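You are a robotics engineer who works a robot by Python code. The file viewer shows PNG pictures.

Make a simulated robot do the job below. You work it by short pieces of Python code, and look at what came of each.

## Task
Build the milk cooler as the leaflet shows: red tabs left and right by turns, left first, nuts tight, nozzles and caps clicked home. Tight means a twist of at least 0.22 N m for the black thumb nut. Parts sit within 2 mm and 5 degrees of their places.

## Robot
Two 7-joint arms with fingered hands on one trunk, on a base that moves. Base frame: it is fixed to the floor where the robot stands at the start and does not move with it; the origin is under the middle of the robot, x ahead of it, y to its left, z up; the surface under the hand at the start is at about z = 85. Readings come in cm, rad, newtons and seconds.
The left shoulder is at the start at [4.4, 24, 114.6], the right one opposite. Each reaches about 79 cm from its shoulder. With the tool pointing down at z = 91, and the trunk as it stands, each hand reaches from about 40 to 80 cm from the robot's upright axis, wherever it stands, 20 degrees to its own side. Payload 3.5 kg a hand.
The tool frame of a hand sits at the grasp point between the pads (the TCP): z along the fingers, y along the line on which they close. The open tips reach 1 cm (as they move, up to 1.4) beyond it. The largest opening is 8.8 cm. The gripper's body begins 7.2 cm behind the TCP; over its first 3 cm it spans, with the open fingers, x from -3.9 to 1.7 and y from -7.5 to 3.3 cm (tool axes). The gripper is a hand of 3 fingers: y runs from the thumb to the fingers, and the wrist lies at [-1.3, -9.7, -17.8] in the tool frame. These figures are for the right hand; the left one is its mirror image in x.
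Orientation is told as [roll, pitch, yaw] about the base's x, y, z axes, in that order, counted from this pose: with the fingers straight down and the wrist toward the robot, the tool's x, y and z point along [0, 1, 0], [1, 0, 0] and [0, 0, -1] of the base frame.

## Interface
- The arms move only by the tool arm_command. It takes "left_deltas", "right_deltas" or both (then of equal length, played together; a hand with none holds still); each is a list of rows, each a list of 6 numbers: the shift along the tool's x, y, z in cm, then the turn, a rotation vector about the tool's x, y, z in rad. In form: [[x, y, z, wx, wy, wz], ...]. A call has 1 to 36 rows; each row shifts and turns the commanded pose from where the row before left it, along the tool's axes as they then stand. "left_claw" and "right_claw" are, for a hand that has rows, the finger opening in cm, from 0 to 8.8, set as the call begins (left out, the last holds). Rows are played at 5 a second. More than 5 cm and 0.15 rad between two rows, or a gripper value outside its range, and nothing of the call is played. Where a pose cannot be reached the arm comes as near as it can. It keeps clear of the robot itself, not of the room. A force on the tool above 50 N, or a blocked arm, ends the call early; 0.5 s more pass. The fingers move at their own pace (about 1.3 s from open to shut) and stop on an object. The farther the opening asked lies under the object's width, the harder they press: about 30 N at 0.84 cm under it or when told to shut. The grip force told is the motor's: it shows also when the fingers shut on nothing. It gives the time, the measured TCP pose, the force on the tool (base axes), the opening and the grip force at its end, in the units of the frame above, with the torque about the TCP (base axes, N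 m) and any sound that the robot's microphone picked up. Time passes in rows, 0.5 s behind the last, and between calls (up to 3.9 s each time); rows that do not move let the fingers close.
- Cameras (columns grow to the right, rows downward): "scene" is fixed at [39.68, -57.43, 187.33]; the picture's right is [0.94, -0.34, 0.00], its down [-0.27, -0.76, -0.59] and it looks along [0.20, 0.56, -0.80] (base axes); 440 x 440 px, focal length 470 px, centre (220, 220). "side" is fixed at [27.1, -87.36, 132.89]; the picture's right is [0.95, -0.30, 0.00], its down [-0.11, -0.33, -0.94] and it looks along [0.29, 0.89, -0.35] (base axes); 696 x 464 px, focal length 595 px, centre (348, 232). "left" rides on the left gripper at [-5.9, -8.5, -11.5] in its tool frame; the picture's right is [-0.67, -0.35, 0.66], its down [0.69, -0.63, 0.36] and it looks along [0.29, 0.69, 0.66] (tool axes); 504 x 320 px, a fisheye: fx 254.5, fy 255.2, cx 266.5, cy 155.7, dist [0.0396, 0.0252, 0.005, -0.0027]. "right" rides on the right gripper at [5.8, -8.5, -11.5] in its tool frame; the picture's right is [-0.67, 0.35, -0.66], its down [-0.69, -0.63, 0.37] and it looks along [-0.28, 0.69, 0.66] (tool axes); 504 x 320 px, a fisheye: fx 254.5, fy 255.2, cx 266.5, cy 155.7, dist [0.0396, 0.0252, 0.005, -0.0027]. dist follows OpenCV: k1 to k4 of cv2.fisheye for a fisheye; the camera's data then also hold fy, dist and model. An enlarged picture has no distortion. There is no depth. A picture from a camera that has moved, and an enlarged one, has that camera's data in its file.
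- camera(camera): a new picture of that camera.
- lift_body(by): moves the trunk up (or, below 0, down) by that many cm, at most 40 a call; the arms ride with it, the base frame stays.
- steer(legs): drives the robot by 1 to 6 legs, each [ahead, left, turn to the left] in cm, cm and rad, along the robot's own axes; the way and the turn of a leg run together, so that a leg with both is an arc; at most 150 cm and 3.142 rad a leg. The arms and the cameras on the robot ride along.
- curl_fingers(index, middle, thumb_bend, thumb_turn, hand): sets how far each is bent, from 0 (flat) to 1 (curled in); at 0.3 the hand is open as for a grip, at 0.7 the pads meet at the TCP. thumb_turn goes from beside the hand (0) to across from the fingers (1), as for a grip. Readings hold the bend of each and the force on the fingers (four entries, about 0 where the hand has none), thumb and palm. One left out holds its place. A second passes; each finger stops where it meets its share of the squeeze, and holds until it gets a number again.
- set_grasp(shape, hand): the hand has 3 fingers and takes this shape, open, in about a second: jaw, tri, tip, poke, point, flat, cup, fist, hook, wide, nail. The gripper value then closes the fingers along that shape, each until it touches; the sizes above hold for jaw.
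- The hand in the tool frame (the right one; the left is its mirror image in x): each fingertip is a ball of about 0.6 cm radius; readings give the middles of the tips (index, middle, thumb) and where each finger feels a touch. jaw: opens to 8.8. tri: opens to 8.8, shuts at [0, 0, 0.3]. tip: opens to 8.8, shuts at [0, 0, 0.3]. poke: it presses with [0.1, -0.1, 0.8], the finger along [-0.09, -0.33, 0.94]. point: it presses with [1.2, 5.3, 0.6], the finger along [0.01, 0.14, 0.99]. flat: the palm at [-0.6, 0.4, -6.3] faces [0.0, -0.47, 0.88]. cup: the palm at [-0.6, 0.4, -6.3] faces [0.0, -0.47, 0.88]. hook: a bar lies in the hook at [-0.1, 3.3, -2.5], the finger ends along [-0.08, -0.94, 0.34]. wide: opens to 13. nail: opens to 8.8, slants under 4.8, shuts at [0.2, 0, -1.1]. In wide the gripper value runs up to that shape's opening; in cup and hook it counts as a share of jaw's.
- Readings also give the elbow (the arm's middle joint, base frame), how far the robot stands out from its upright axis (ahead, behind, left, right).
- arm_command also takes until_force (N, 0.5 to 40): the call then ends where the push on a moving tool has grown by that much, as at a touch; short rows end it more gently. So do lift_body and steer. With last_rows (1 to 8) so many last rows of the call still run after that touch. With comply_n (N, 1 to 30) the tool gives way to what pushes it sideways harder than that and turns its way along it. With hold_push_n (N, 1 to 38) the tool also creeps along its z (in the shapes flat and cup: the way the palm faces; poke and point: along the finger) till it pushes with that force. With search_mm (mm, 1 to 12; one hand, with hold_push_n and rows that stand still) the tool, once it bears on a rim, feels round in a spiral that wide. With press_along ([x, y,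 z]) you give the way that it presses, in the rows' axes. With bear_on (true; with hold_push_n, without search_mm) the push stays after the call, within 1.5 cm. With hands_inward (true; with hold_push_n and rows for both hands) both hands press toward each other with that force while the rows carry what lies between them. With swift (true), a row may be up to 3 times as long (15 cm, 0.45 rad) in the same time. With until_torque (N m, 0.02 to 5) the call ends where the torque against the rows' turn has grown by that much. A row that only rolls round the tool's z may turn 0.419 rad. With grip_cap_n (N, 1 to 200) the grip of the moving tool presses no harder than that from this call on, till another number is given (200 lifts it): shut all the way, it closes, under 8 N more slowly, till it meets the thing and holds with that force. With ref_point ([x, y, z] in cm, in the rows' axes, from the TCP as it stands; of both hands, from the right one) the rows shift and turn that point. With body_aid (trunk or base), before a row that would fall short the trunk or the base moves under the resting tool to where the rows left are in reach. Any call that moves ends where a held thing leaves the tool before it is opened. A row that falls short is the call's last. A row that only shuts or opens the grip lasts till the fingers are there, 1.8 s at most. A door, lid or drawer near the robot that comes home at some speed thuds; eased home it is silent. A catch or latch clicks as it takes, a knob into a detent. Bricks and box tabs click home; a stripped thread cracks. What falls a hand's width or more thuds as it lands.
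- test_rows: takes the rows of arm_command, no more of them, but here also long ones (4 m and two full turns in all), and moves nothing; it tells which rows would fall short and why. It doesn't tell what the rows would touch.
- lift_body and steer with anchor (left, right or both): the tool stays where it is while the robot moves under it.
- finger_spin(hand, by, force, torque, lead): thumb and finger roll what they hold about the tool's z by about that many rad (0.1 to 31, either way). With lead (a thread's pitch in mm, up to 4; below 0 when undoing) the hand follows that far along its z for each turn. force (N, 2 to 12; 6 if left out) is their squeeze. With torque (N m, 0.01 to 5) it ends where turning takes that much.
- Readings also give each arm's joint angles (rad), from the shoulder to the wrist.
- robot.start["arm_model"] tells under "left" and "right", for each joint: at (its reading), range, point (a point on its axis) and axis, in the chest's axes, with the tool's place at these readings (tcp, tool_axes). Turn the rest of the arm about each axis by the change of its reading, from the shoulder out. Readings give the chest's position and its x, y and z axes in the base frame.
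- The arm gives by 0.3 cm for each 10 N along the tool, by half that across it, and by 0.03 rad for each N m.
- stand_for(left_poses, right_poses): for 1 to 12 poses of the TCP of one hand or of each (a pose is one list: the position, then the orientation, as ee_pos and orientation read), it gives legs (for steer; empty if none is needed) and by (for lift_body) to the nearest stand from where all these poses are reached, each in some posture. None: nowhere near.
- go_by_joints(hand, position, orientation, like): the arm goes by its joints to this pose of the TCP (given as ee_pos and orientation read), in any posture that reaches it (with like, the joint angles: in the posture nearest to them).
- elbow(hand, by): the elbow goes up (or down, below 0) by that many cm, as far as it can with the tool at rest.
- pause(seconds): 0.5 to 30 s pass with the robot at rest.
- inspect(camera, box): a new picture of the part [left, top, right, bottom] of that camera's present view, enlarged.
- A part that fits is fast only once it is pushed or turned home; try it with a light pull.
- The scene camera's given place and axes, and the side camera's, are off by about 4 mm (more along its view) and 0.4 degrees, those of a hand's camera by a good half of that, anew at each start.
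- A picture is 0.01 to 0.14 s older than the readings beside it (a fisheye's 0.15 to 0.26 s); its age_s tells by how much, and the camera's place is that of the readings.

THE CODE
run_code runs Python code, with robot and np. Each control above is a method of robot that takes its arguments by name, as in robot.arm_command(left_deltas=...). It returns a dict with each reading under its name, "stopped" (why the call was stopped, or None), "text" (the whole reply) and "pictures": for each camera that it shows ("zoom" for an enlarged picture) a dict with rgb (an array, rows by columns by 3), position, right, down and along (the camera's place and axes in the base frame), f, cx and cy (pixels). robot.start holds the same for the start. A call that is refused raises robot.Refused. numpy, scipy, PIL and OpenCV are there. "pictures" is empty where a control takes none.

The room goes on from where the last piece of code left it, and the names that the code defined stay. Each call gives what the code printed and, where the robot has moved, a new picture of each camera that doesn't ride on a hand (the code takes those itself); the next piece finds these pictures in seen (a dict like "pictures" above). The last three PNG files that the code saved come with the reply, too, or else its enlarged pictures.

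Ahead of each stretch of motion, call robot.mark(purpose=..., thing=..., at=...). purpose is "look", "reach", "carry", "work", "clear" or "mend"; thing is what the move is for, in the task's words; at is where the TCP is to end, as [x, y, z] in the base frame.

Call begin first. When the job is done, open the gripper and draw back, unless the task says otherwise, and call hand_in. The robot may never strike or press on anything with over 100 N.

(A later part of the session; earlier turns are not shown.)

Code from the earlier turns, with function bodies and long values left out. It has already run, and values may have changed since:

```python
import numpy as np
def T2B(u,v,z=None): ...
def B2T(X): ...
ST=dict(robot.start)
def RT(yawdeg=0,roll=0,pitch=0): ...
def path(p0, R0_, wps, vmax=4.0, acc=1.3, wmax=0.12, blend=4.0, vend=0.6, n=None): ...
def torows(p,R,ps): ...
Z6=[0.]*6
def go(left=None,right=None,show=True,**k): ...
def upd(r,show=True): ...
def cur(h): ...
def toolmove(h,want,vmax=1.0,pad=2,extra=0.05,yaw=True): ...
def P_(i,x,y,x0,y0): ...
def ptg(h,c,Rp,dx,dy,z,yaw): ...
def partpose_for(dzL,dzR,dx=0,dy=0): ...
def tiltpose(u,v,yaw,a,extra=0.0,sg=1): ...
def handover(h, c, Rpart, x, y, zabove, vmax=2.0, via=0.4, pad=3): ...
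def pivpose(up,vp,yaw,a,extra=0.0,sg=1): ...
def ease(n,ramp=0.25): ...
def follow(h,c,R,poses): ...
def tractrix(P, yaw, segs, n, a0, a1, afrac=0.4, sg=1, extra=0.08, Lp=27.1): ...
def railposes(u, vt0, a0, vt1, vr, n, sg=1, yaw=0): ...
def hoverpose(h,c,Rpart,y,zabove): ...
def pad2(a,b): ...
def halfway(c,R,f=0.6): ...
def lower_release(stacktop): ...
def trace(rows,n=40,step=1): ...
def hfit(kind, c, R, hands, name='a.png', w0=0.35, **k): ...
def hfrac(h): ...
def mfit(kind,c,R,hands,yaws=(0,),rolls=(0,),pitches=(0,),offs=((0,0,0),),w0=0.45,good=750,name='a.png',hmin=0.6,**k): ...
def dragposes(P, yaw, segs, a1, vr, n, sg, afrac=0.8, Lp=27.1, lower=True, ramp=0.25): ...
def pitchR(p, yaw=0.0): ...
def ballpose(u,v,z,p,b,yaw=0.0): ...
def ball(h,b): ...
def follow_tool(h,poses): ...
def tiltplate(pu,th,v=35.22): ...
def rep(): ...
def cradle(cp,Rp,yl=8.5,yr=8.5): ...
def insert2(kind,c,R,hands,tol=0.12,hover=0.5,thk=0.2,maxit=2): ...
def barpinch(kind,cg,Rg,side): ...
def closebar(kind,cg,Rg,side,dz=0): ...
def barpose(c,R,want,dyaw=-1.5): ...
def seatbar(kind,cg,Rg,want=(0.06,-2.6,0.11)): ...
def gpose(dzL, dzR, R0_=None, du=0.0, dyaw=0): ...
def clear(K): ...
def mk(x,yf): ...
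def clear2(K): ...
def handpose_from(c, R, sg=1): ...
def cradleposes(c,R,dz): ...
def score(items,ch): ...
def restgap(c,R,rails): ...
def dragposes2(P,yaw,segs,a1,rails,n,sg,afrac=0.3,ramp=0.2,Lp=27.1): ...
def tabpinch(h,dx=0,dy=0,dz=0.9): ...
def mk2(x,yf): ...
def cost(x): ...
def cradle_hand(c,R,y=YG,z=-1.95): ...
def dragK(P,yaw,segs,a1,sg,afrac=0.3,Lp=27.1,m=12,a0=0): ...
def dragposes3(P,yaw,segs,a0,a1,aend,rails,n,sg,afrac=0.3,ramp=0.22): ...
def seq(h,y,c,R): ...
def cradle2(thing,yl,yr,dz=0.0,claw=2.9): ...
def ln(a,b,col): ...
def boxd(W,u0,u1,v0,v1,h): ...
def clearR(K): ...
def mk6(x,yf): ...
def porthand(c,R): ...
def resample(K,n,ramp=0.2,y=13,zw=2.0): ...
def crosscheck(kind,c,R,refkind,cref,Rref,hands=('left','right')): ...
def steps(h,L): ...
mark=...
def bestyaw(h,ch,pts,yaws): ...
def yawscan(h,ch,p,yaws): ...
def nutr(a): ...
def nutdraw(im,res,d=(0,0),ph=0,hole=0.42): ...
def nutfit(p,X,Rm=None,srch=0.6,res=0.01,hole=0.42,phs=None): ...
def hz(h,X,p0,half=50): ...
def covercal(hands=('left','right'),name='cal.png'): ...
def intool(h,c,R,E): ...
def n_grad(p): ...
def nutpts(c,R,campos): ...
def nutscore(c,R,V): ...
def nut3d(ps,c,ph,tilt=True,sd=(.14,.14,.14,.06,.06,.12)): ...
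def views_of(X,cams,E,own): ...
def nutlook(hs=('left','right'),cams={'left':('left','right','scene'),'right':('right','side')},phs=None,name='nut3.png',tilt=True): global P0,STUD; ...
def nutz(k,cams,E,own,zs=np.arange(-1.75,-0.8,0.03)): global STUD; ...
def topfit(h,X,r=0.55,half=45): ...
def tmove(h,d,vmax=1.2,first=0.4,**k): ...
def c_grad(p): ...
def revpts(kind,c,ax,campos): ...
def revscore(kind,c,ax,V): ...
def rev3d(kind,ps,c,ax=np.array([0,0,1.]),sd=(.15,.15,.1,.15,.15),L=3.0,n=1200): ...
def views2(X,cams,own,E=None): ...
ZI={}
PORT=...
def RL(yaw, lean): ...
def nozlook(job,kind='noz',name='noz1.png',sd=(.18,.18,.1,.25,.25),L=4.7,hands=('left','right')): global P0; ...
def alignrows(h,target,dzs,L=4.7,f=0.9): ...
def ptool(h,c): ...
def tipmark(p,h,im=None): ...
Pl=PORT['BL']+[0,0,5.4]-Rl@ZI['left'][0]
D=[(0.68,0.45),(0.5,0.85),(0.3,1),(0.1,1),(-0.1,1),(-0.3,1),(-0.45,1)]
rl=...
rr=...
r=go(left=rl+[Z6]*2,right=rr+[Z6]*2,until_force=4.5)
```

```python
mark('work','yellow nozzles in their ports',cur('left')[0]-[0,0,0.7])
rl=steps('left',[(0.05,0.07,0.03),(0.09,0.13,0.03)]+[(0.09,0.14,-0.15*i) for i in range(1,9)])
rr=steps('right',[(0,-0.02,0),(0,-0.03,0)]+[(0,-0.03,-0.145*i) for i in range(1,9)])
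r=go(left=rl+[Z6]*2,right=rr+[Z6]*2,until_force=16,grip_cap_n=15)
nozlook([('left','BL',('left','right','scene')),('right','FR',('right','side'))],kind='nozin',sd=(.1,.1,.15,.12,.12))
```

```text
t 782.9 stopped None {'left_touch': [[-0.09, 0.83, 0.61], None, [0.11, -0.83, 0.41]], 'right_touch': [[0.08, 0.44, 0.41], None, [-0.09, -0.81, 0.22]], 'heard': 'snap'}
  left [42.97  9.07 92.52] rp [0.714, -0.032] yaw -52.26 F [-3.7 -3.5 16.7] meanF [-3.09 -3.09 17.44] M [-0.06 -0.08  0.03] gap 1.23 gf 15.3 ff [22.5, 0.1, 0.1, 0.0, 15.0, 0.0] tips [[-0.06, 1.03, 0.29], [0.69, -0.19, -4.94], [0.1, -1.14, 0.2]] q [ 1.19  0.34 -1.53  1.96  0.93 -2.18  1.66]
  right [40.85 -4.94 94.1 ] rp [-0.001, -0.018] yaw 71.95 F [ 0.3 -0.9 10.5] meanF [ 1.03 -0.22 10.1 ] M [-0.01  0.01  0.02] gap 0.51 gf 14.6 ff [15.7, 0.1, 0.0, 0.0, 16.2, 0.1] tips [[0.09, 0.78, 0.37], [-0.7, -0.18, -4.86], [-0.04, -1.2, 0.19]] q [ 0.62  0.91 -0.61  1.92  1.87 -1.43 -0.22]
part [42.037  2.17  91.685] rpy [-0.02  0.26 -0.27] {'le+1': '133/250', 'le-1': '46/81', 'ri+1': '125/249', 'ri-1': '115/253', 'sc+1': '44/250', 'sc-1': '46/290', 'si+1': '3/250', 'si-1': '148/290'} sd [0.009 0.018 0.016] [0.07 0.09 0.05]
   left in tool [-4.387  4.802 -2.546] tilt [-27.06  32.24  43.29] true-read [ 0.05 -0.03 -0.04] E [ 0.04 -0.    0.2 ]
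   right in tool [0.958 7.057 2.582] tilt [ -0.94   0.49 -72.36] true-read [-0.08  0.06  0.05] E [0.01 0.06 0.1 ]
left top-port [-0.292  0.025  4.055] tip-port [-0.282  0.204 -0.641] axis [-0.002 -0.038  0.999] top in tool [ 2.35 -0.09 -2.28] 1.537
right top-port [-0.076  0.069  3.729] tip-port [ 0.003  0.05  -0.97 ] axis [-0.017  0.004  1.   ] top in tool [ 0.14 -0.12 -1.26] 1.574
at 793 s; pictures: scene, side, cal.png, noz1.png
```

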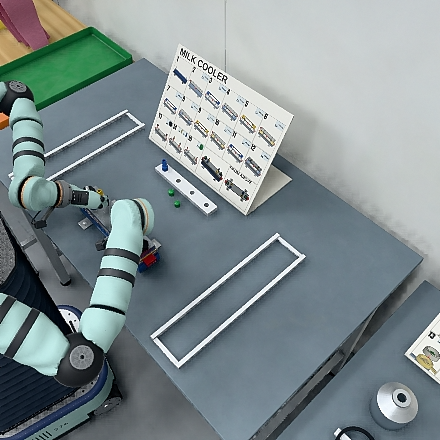

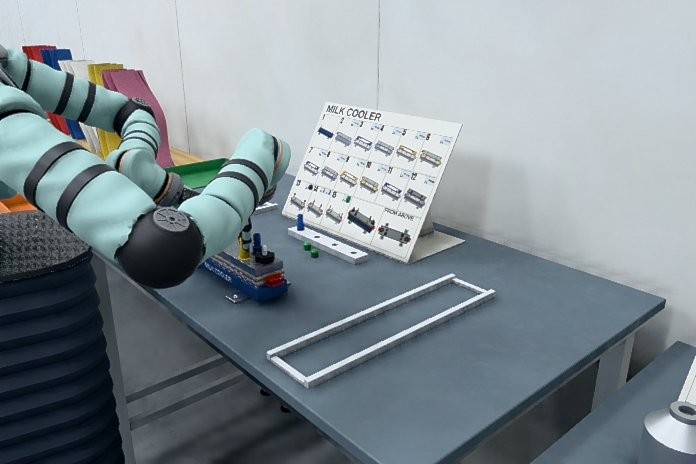

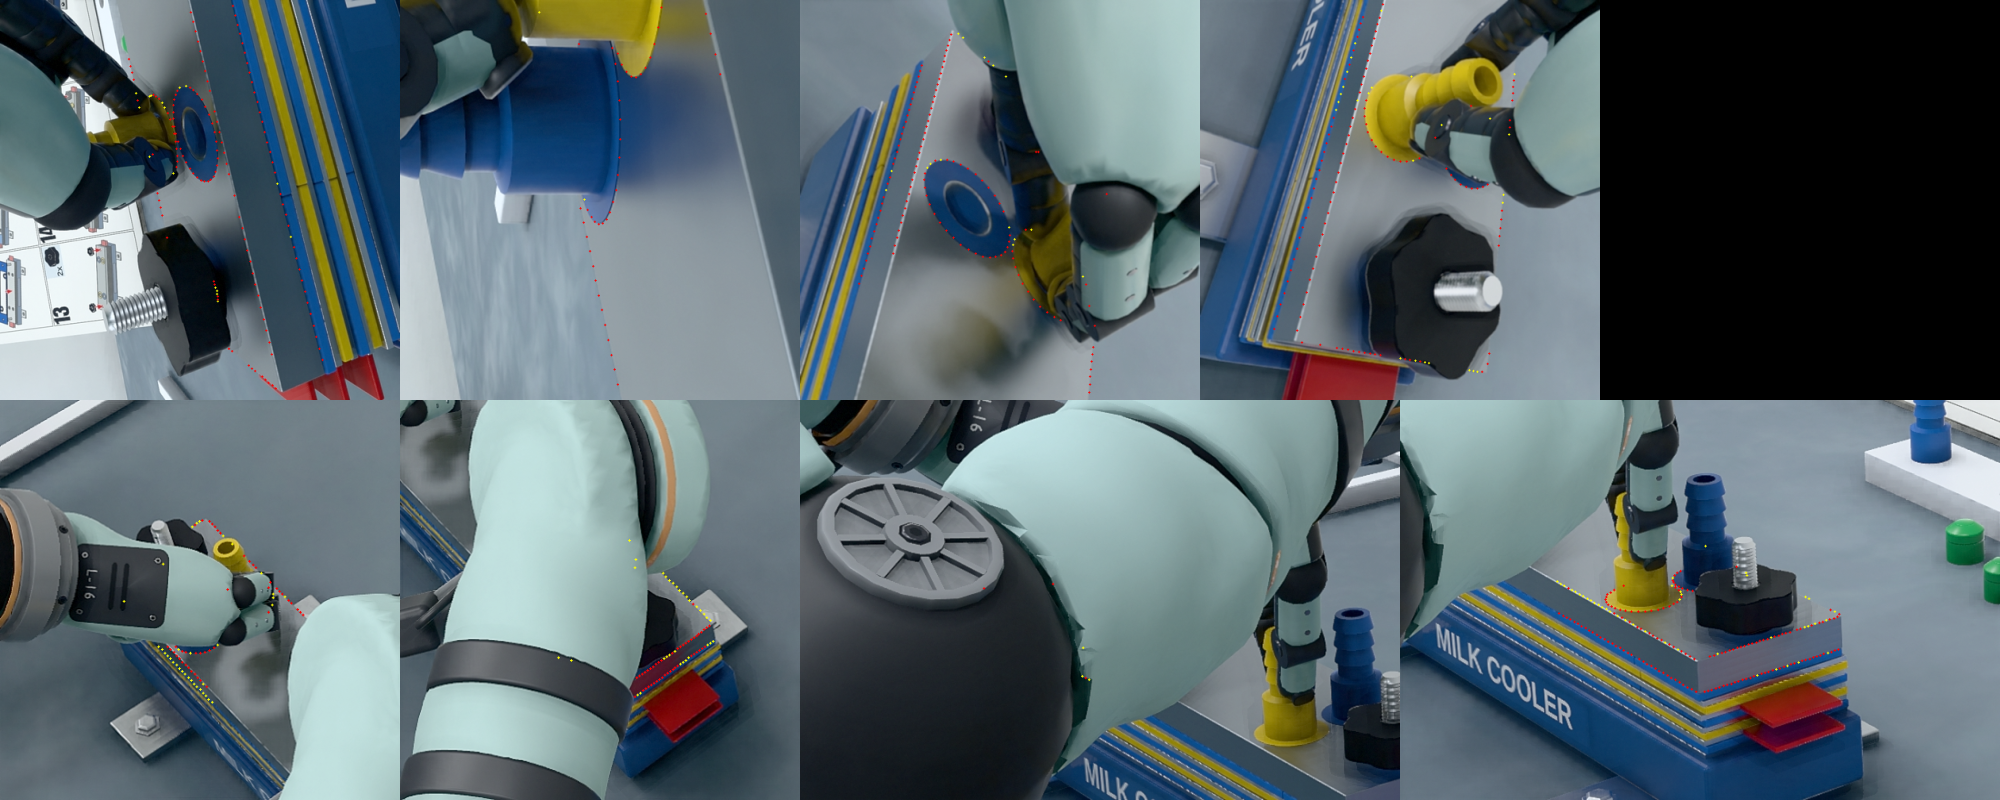

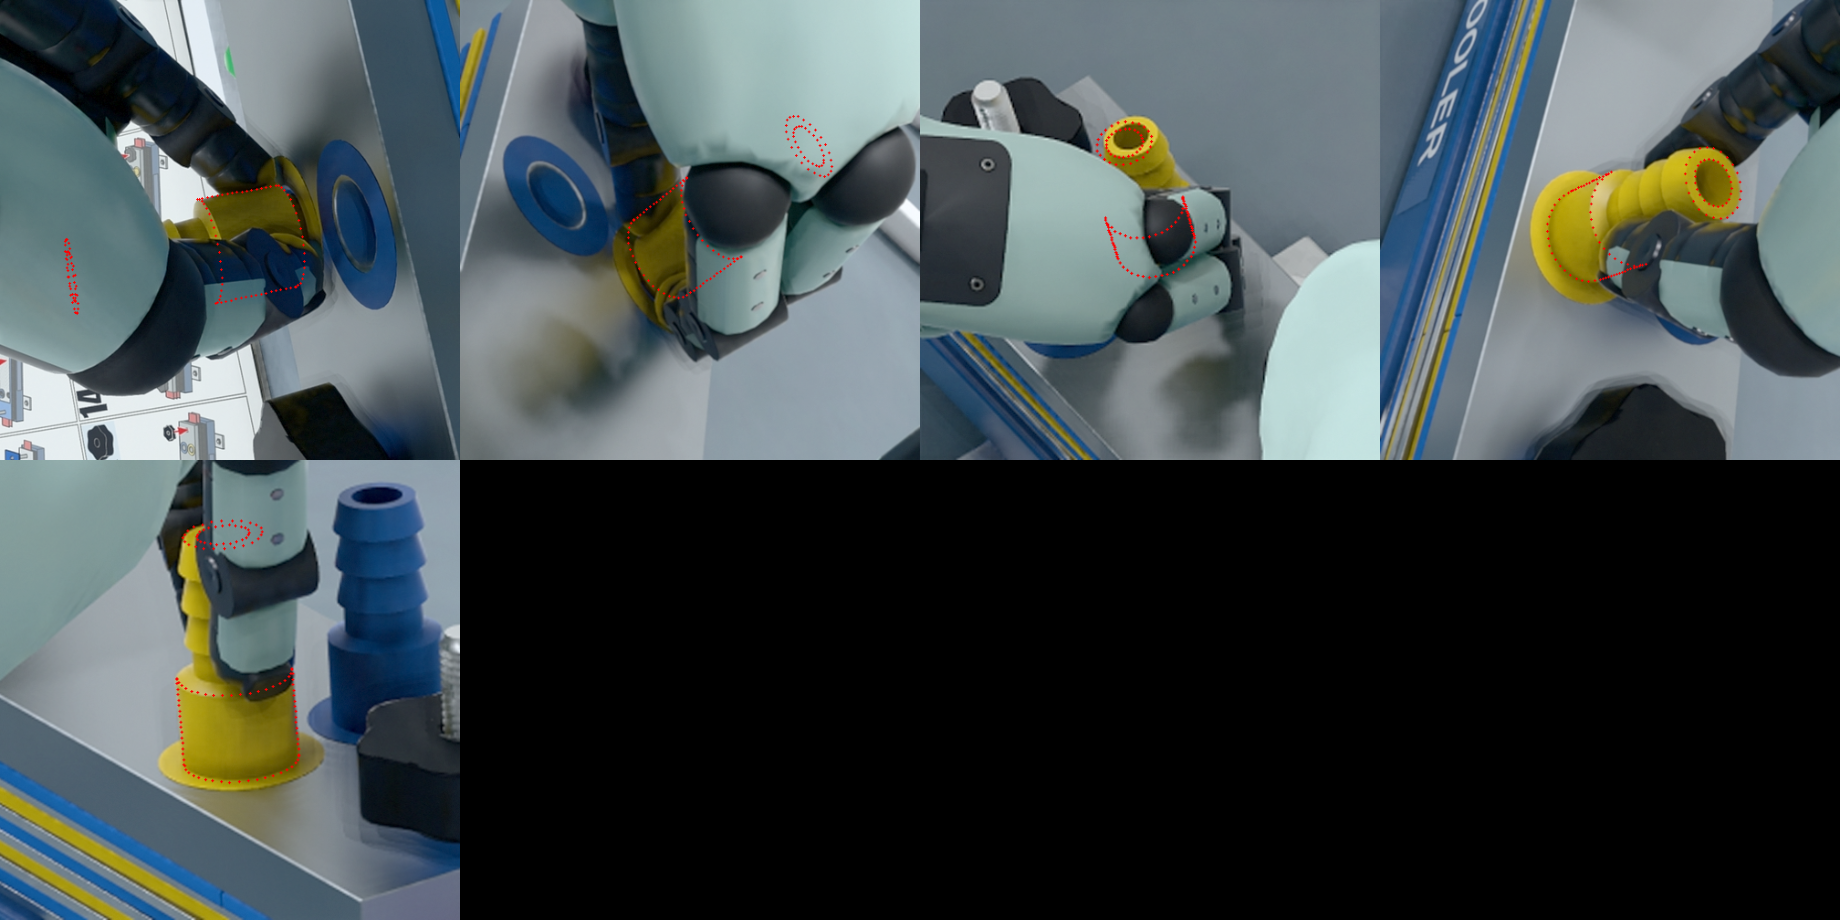

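```python
Xl,Rl0=cur('left');Rl=RT(-52)
Pl=PORT['BL']+[0,0,4.0]-Rl@np.array([0.02,-0.1,-1.15])
mark('mend','yellow nozzle in the back-left port',Pl)
rl=[Z6]*0+torows(Xl,Rl0,[(Xl+T2B(0,0,0.3),Rl0),(Xl+T2B(0.1,0.05,0.45),Rl0)]+path(Xl+T2B(0.1,0.05,0.45),Rl0,[(Pl+[0,0,0.1],RL(-52,-28),0.8),(Pl,Rl)],vmax=1.2,acc=0.5,wmax=0.12))
rr=steps('right',[(0,0,0.28),(0,0,0.48),(0,0,0.6),(0,0,0.68)])
print(robot.test_rows(left_deltas=rl,right_deltas=rr+[Z6]*(len(rl)-4))['text'][:80],len(rl))
r=go(left=rl+[Z6]*2,right=rr,left_claw=2.7)
ZI['left']=(np.array([0,-0.1,-1.15]),np.array([0,0,-1.]))
nozlook([('left','BL',('left','right','scene')),('right','FR',('right','side'))],kind='nozin',sd=(.2,.2,.2,.15,.15))
```

```text
every row is in reach
left fingertips at the last pose, as now bent (base frame) 10
t 795.7 stopped None {'right_touch': [[0.08, 0.51, 0.45], None, [-0.06, -0.8, 0.11]]}
  left [43.83  9.41 93.93] rp [-0.004, 0.007] yaw -51.98 F [ 0.4  0.6 -0.4] meanF [0.51 0.01 0.04] M [-0.01 -0.03  0.01] gap 2.96 gf 0.1 ff [0.0, 0.0, 0.0, 0.1, 0.0, 0.1] tips [[0.05, 1.99, 0.26], [0.69, -0.29, -3.99], [-0.08, -2.07, 0.16]] q [ 1.12  0.67 -1.25  2.03  1.08 -1.36  1.31]
  right [41.02 -4.71 94.16] rp [0.0, -0.016] yaw 71.95 F [-0.6  1.2 -1.5] meanF [ 0.14  0.89 -1.15] M [ 0.04 -0.02  0.01] gap 0.52 gf 14.8 ff [15.4, 0.0, 0.1, 0.0, 14.8, 0.0] tips [[0.09, 0.78, 0.37], [-0.73, -0.14, -4.97], [-0.04, -1.2, 0.19]] q [ 0.62  0.92 -0.61  1.94  1.87 -1.43 -0.22]
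part [42.051  2.18  91.695] rpy [-0.06  0.22 -0.43] {'le+1': '148/250', 'le-1': '114/244', 'ri+1': '116/249', 'ri-1': '89/253', 'sc+1': '98/250', 'sc-1': '47/290', 'si+1': '0/250', 'si-1': '137/290'} sd [0.007 0.017 0.016] [0.06 0.11 0.04]
   left in tool [-5.802  4.625  2.133] tilt [-0.16 -0.22 51.57] true-read [-0.04 -0.02 -0.1 ] E [ 0.08 -0.13  0.03]
   right in tool [1.033 7.031 2.64 ] tilt [ -0.92   0.29 -72.43] true-read [-0.16 -0.16  0.07] E [0.01 0.16 0.01]
left top-port [0.306 0.578 3.774] tip-port [-0.065 -0.17  -0.852] axis [0.079 0.159 0.984] top in tool [ 0.27 -0.47 -1.62] 2.425
right top-port [0.032 0.095 3.657] tip-port [-1.000e-03  8.800e-02 -1.043e+00] axis [0.007 0.002 1.   ] top in tool [ 0.13 -0.11 -1.11] 1.539
at 796 s; pictures: scene, side, cal.png, noz1.png
```

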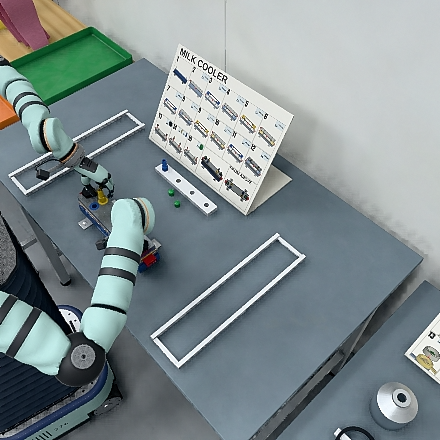

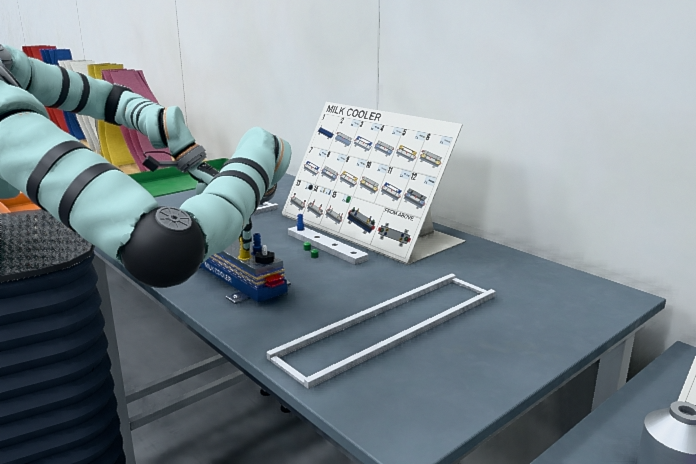

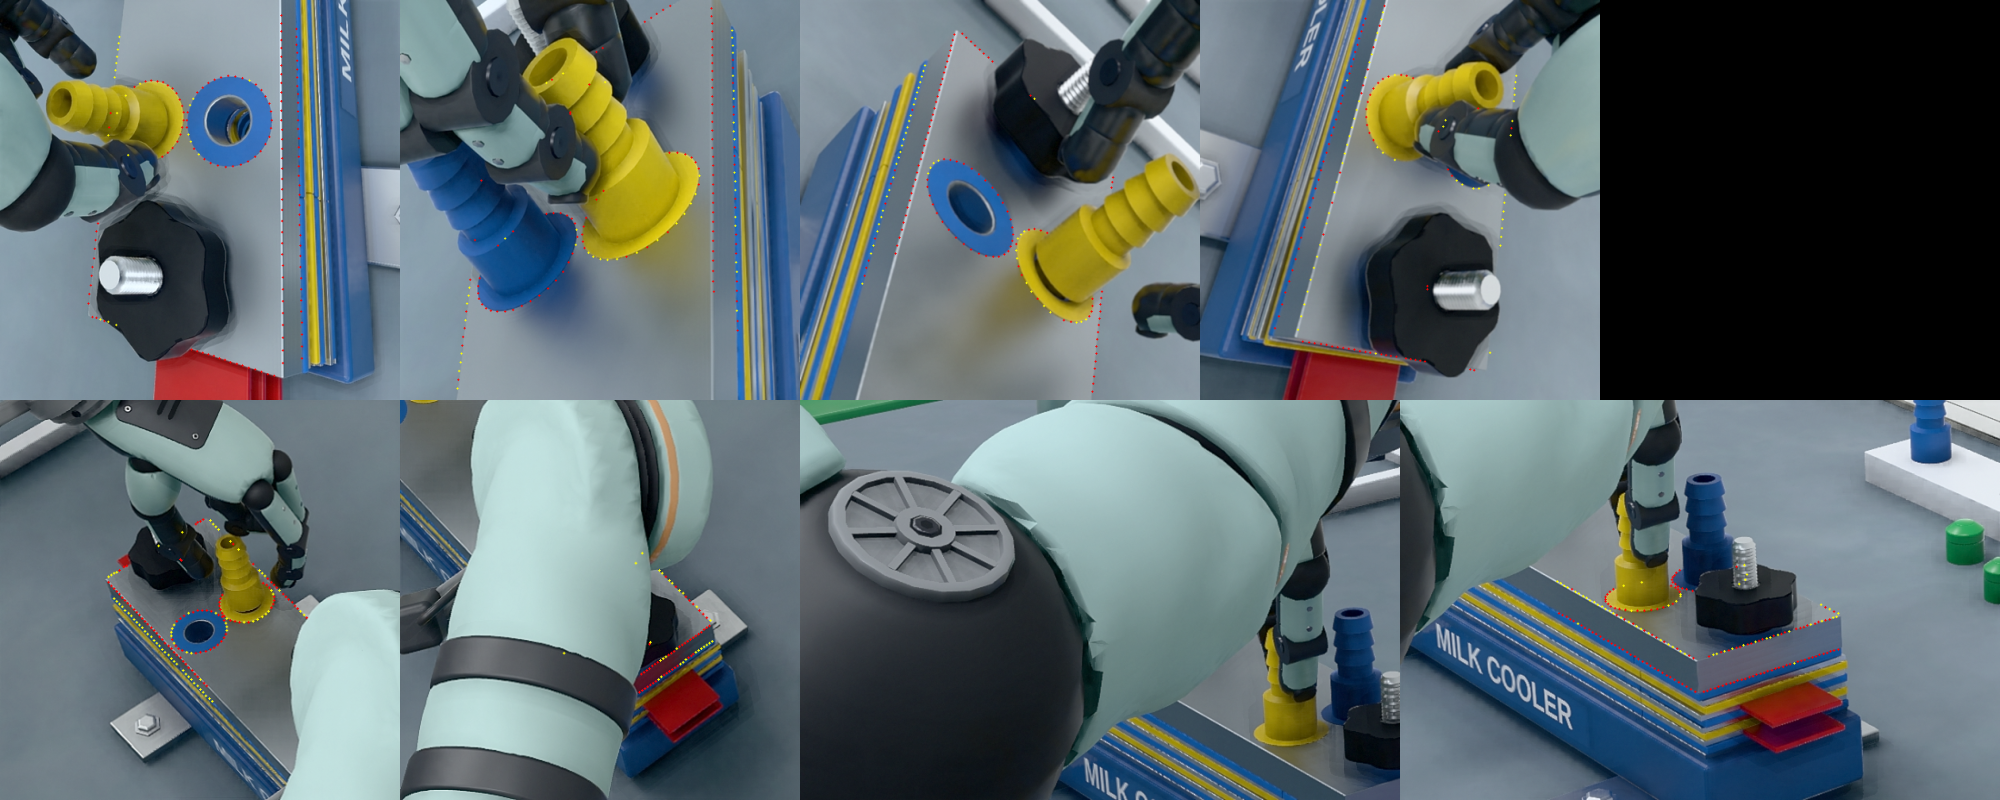

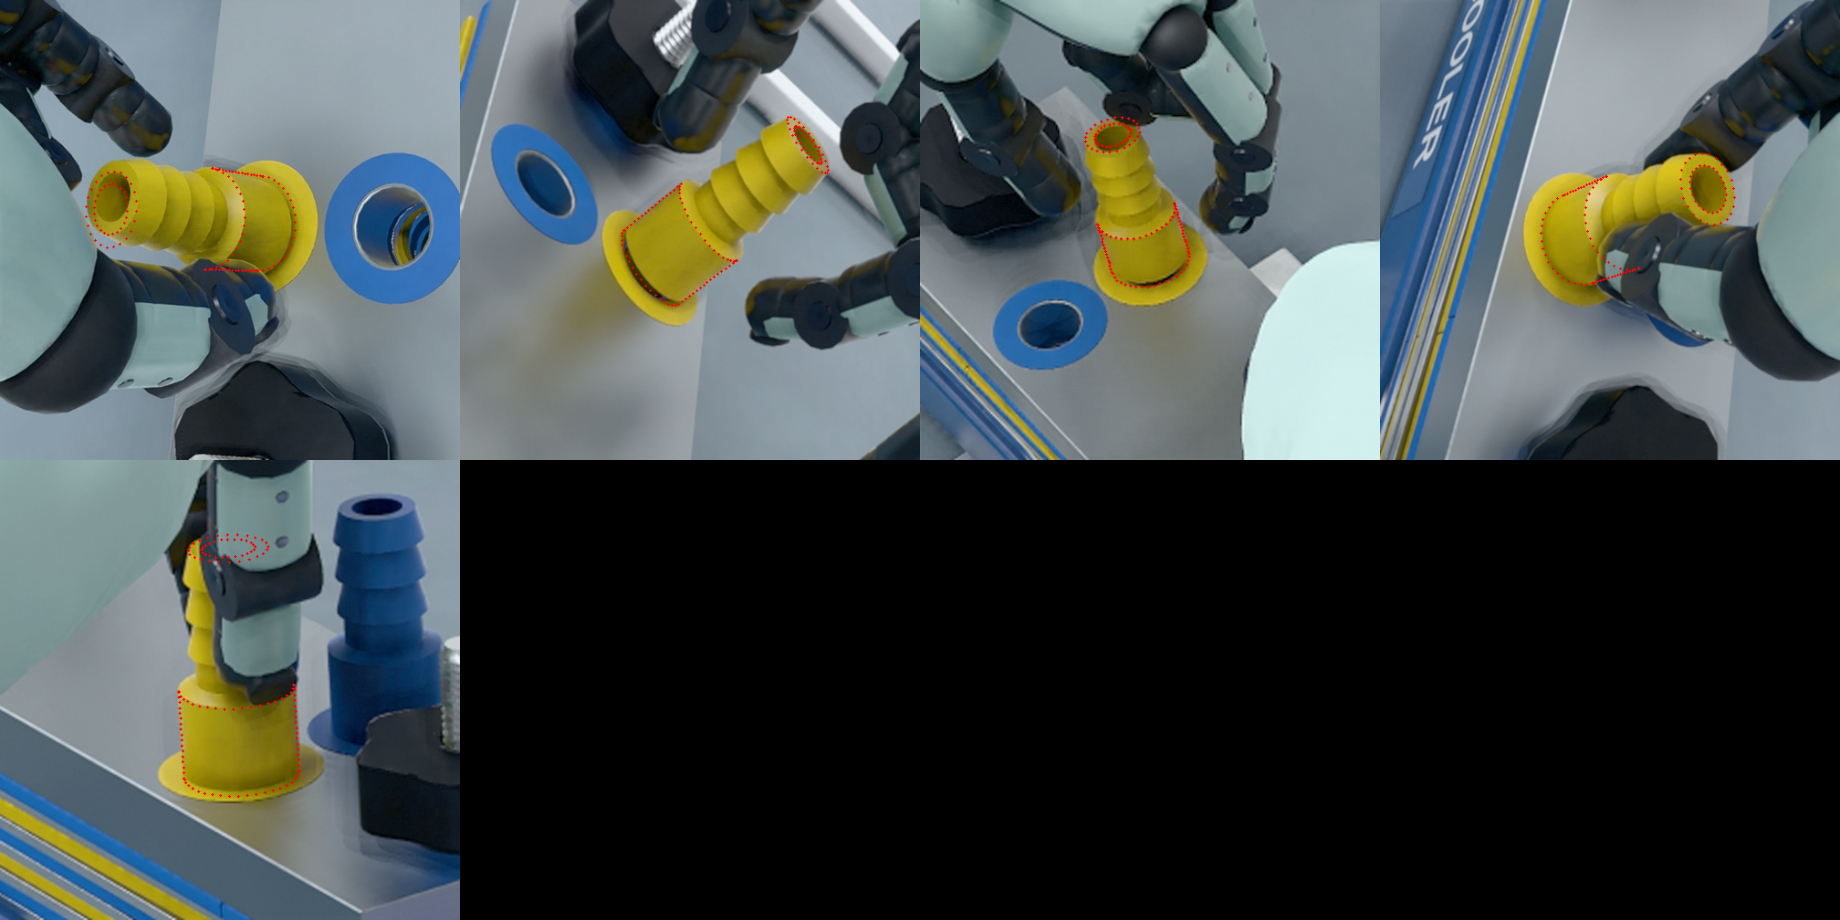

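```python
rl=[[0,-0.12,-0.3,0,0,0],[-0.02,-0.1,-0.2,0,0,0]]+[Z6]*7
rr=steps('right',[(0,0,0.08),(0,0,0.16)])+[Z6]*7
a=robot.arm_command(right_deltas=rr[:5]);upd(a,False);print('right pull',B2T(ST['right_mean force']).round(1),B2T(ST['right_ee_pos']).round(2),ST.get('heard'))
r=go(left=rl,left_claw=0,grip_cap_n=7)
ZI['left']=(np.array([0.1,-0.1,-1.15]),np.array([0.1,-0.03,-1.]))
nozlook([('left','BL',('left','right','scene')),('right','FR',('right','side'))],kind='nozin',sd=(.2,.2,.15,.15,.15))
```

```text
right pull [-0.7  0.8 -4. ] [41.02 -4.71 94.19] snap
t 799.0 stopped None {'left_touch': [[-0.07, 0.61, 0.28], None, [-0.07, -0.63, 0.26]], 'right_touch': [[0.09, 0.49, 0.45], None, [0.01, -0.77, 0.2]]}
  left [43.66  9.57 94.43] rp [-0.004, 0.007] yaw -51.98 F [ 0.5 -0.1  0. ] meanF [ 0.04  0.05 -0.13] M [ 0.02  0.02 -0.01] gap 1.25 gf 7.1 ff [5.4, 0.0, 0.0, 0.1, 5.8, 0.1] tips [[-0.15, 1.1, 0.3], [0.73, -0.28, -4.63], [0.03, -1.14, 0.17]] q [ 1.12  0.68 -1.24  2.04  1.09 -1.37  1.32]
  right [41.03 -4.7  94.19] rp [0.0, -0.016] yaw 71.95 F [-1.5  0.5 -4.3] meanF [-0.98  0.57 -3.9 ] M [0.04 0.   0.  ] gap 0.51 gf 15.0 ff [14.9, 0.0, 0.1, 0.0, 14.7, 0.0] tips [[0.09, 0.78, 0.37], [-0.73, -0.14, -4.97], [-0.04, -1.2, 0.19]] q [ 0.62  0.92 -0.61  1.94  1.87 -1.43 -0.21]
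part [42.046  2.172 91.708] rpy [-0.03  0.11 -0.46] {'le+1': '150/250', 'le-1': '119/250', 'ri+1': '130/249', 'ri-1': '92/253', 'sc+1': '91/250', 'sc-1': '48/290', 'si+1': '3/250', 'si-1': '128/290'} sd [0.007 0.017 0.015] [0.06 0.11 0.04]
   left in tool [-5.793  4.8    2.555] tilt [-0.15 -0.27 51.5 ] true-read [ 0.01 -0.05 -0.16] E [-0.07 -0.13  0.02]
   right in tool [1.047 7.031 2.673] tilt [ -0.9    0.18 -72.44] true-read [-0.17 -0.18  0.08] E [-0.01  0.14  0.03]
left top-port [0.175 0.34  3.91 ] tip-port [ 0.029 -0.006 -0.775] axis [0.031 0.074 0.997] top in tool [ 0.04 -0.18 -1.32] 2.729
right top-port [0.03  0.081 3.68 ] tip-port [-0.011  0.067 -1.019] axis [0.009 0.003 1.   ] top in tool [ 0.13 -0.12 -1.09] 1.587
at 799 s; pictures: scene, side, cal.png, noz1.png
```

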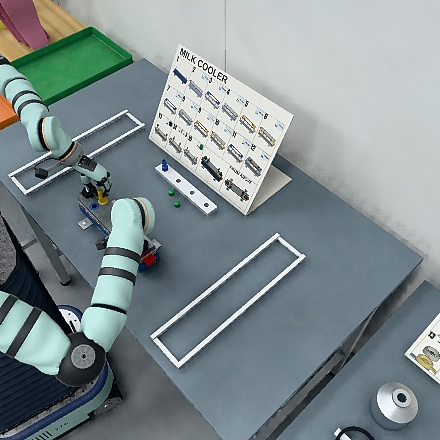

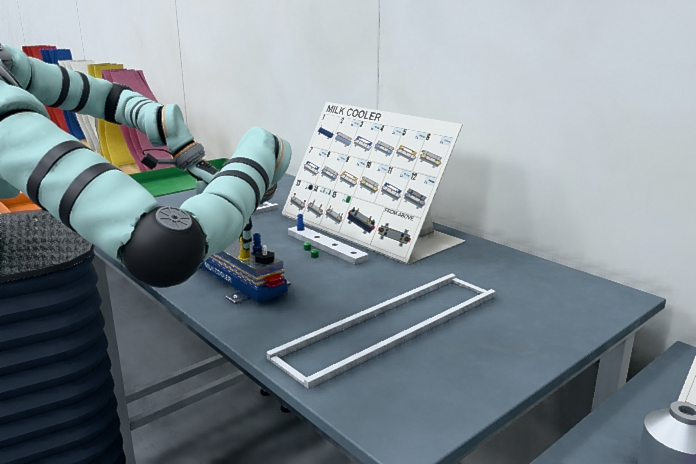

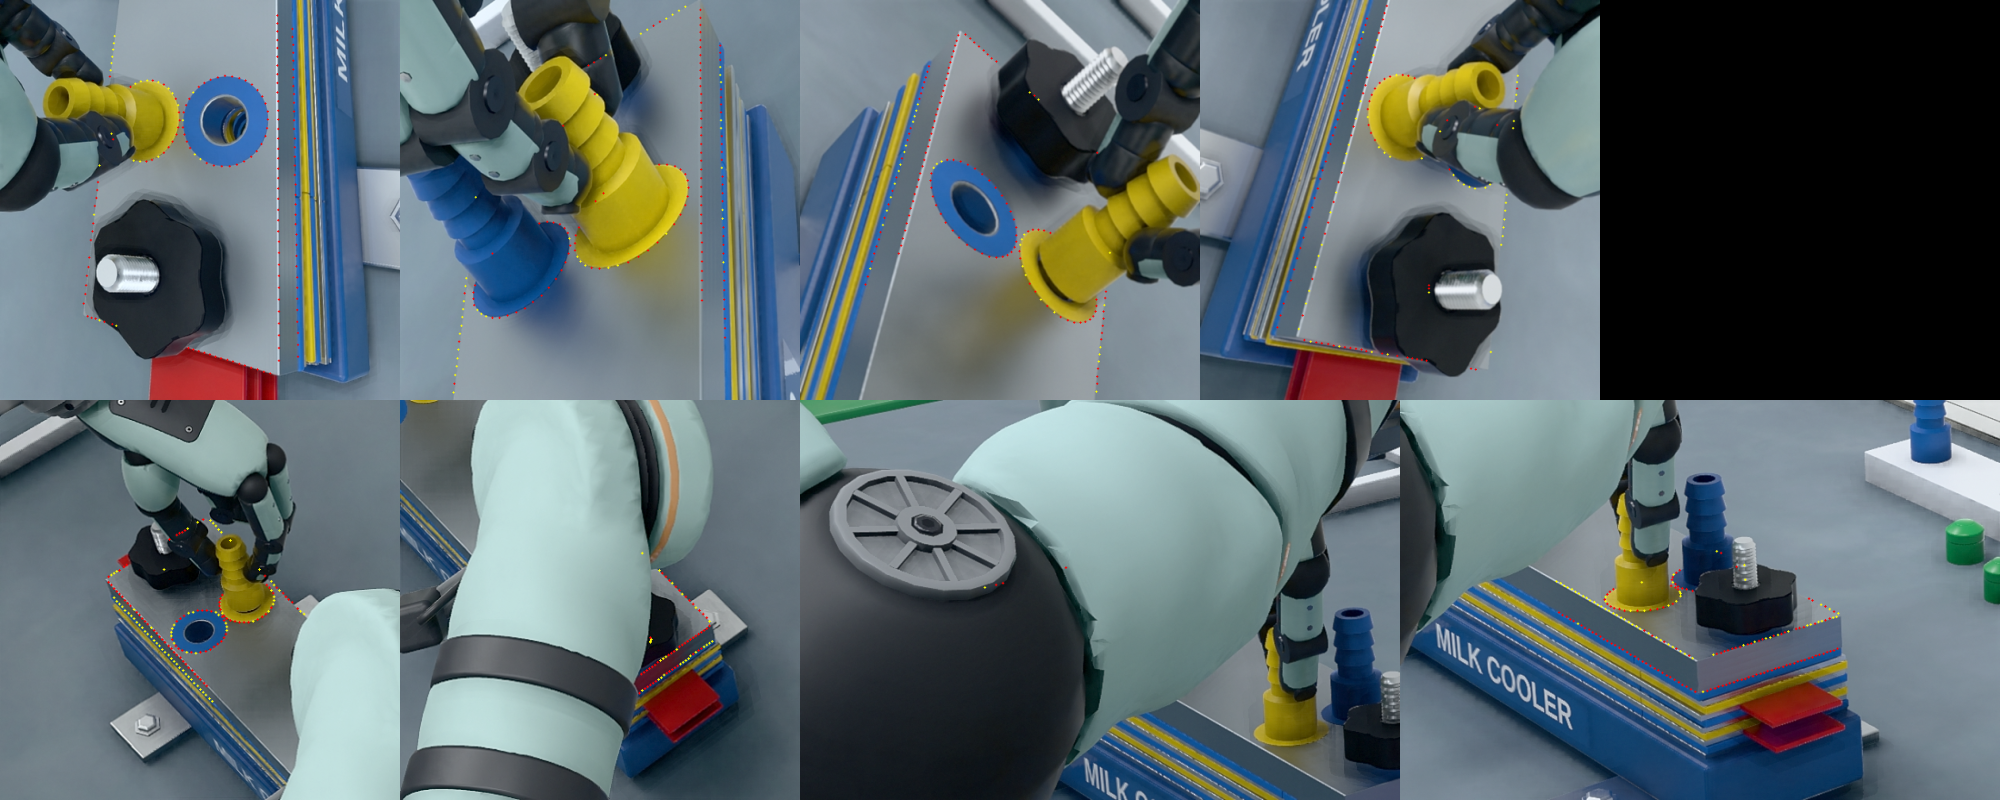

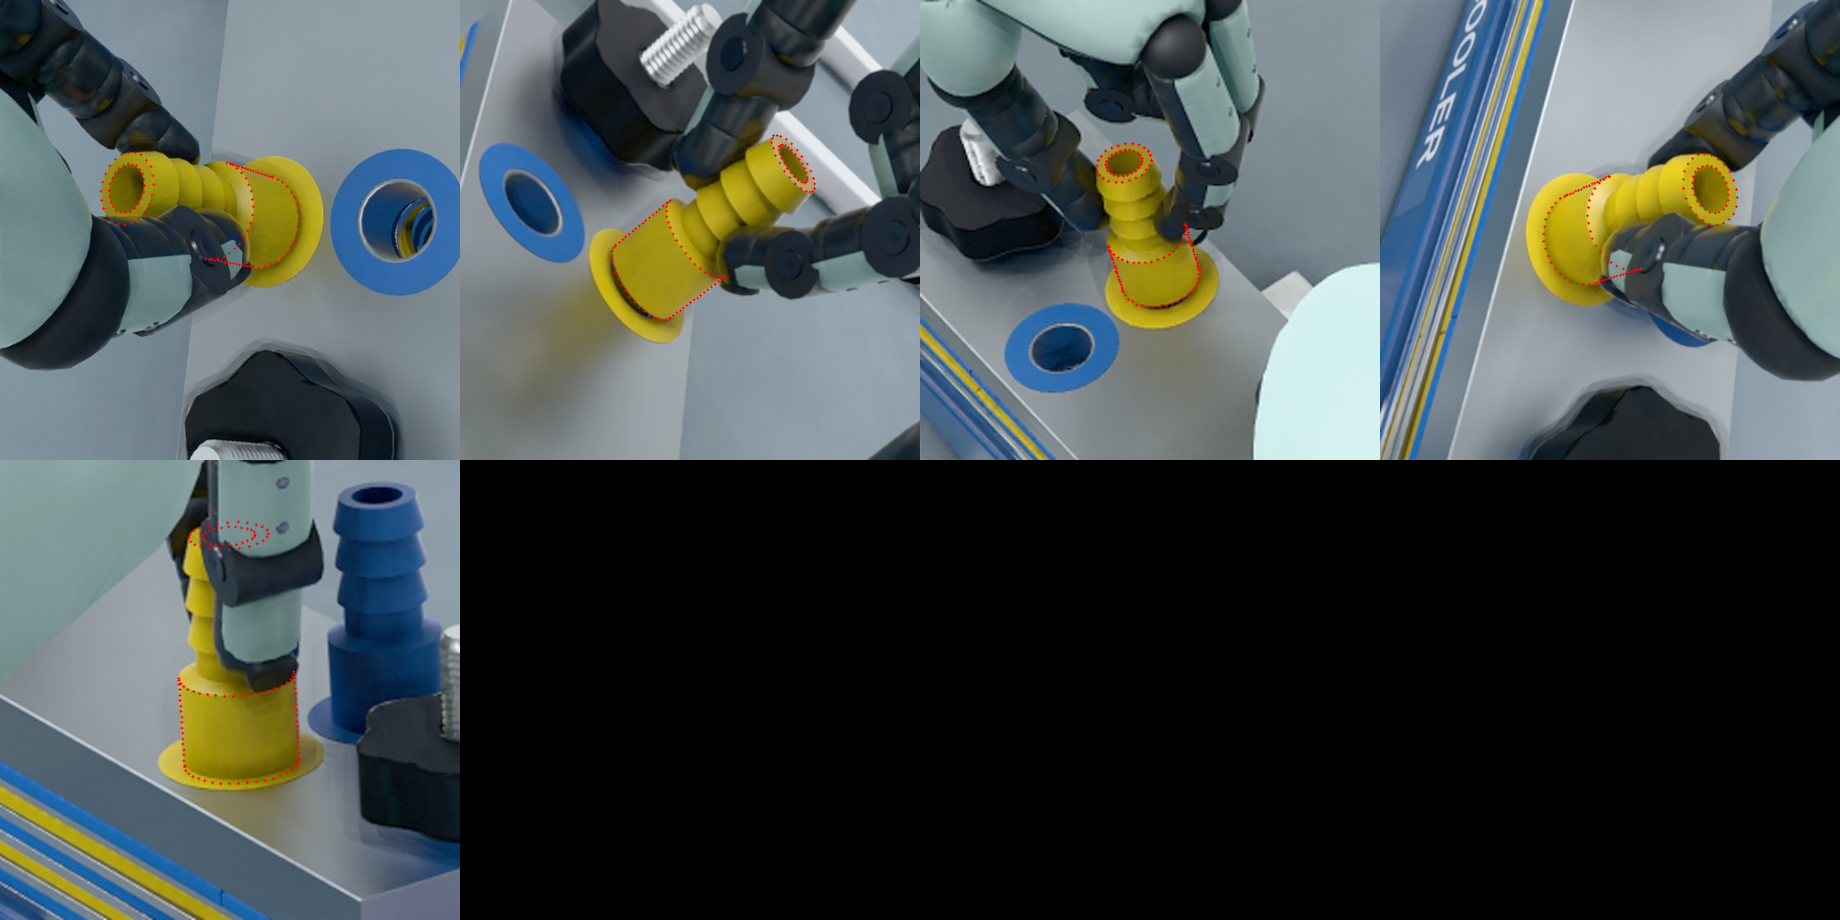

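```python
ST.pop('heard',None)
rl=alignrows('left',PORT['BL'],[(-0.72,0.5),(-0.72,1.0),(-0.75,1),(-0.9,1),(-1.05,1),(-1.2,1),(-1.33,1),(-1.45,1)],f=0.85)
mark('work','yellow nozzle in the back-left port',cur('left')[0]-[0,0,0.2])
r=go(left=rl+[Z6]*2,right=[[0,0,0.1,0,0,0]],right_claw=2.3,until_force=16,grip_cap_n=12)
nozlook([('left','BL',('left','right','scene'))],kind='nozin',sd=(.12,.12,.15,.12,.12))
```

```text
t 801.2 stopped None {'left_touch': [[-0.14, 0.64, 0.33], None, [-0.1, -0.7, 0.16]], 'heard': 'snap'}
  left [43.62  9.3  94.09] rp [0.06, 0.033] yaw -51.86 F [-0.4  1.3 10.2] meanF [-0.    0.43  8.68] M [ 0.01 -0.02 -0.01] gap 1.12 gf 12.1 ff [11.6, 0.0, 0.1, 0.1, 12.2, 0.1] tips [[-0.21, 0.96, 0.3], [0.74, -0.13, -4.89], [0.03, -1.14, 0.17]] q [ 1.15  0.64 -1.27  2.02  1.1  -1.45  1.36]
  right [40.97 -4.84 94.37] rp [0.0, -0.016] yaw 71.95 F [-0.2  0.1 -0.5] meanF [-0.08 -0.03  0.44] M [ 0.   -0.02 -0.04] gap 2.5 gf 0.1 ff [0.0, 0.0, 0.0, 0.0, 0.0, 0.1] tips [[0.01, 1.82, 0.4], [-0.85, -0.37, -4.02], [0.01, -1.83, 0.22]] q [ 0.63  0.92 -0.61  1.93  1.87 -1.43 -0.22]
part [42.051  2.205 91.665] rpy [-0.09  0.03 -0.49] {'le+1': '144/250', 'le-1': '103/228', 'ri+1': '134/249', 'ri-1': '104/253', 'sc+1': '94/250', 'sc-1': '64/290', 'si+1': '1/250', 'si-1': '124/290'} sd [0.007 0.016 0.016] [0.07 0.11 0.04]
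   left in tool [-5.646  4.705  1.815] tilt [-3.57  1.37 51.34] true-read [-0.08 -0.03 -0.14] E [-0.   -0.05  0.03]
   right in tool [1.031 7.025 2.718] tilt [ -0.9    0.15 -72.52] true-read [-0.11  0.   -0.09] E [-0.04  0.14  0.04]
left top-port [-0.023 -0.086  3.703] tip-port [ 0.037  0.044 -0.994] axis [-0.013 -0.028  1.   ] top in tool [-0.04 -0.13 -1.44] 2.627
at 801 s; pictures: scene, side, cal.png, noz1.png
```

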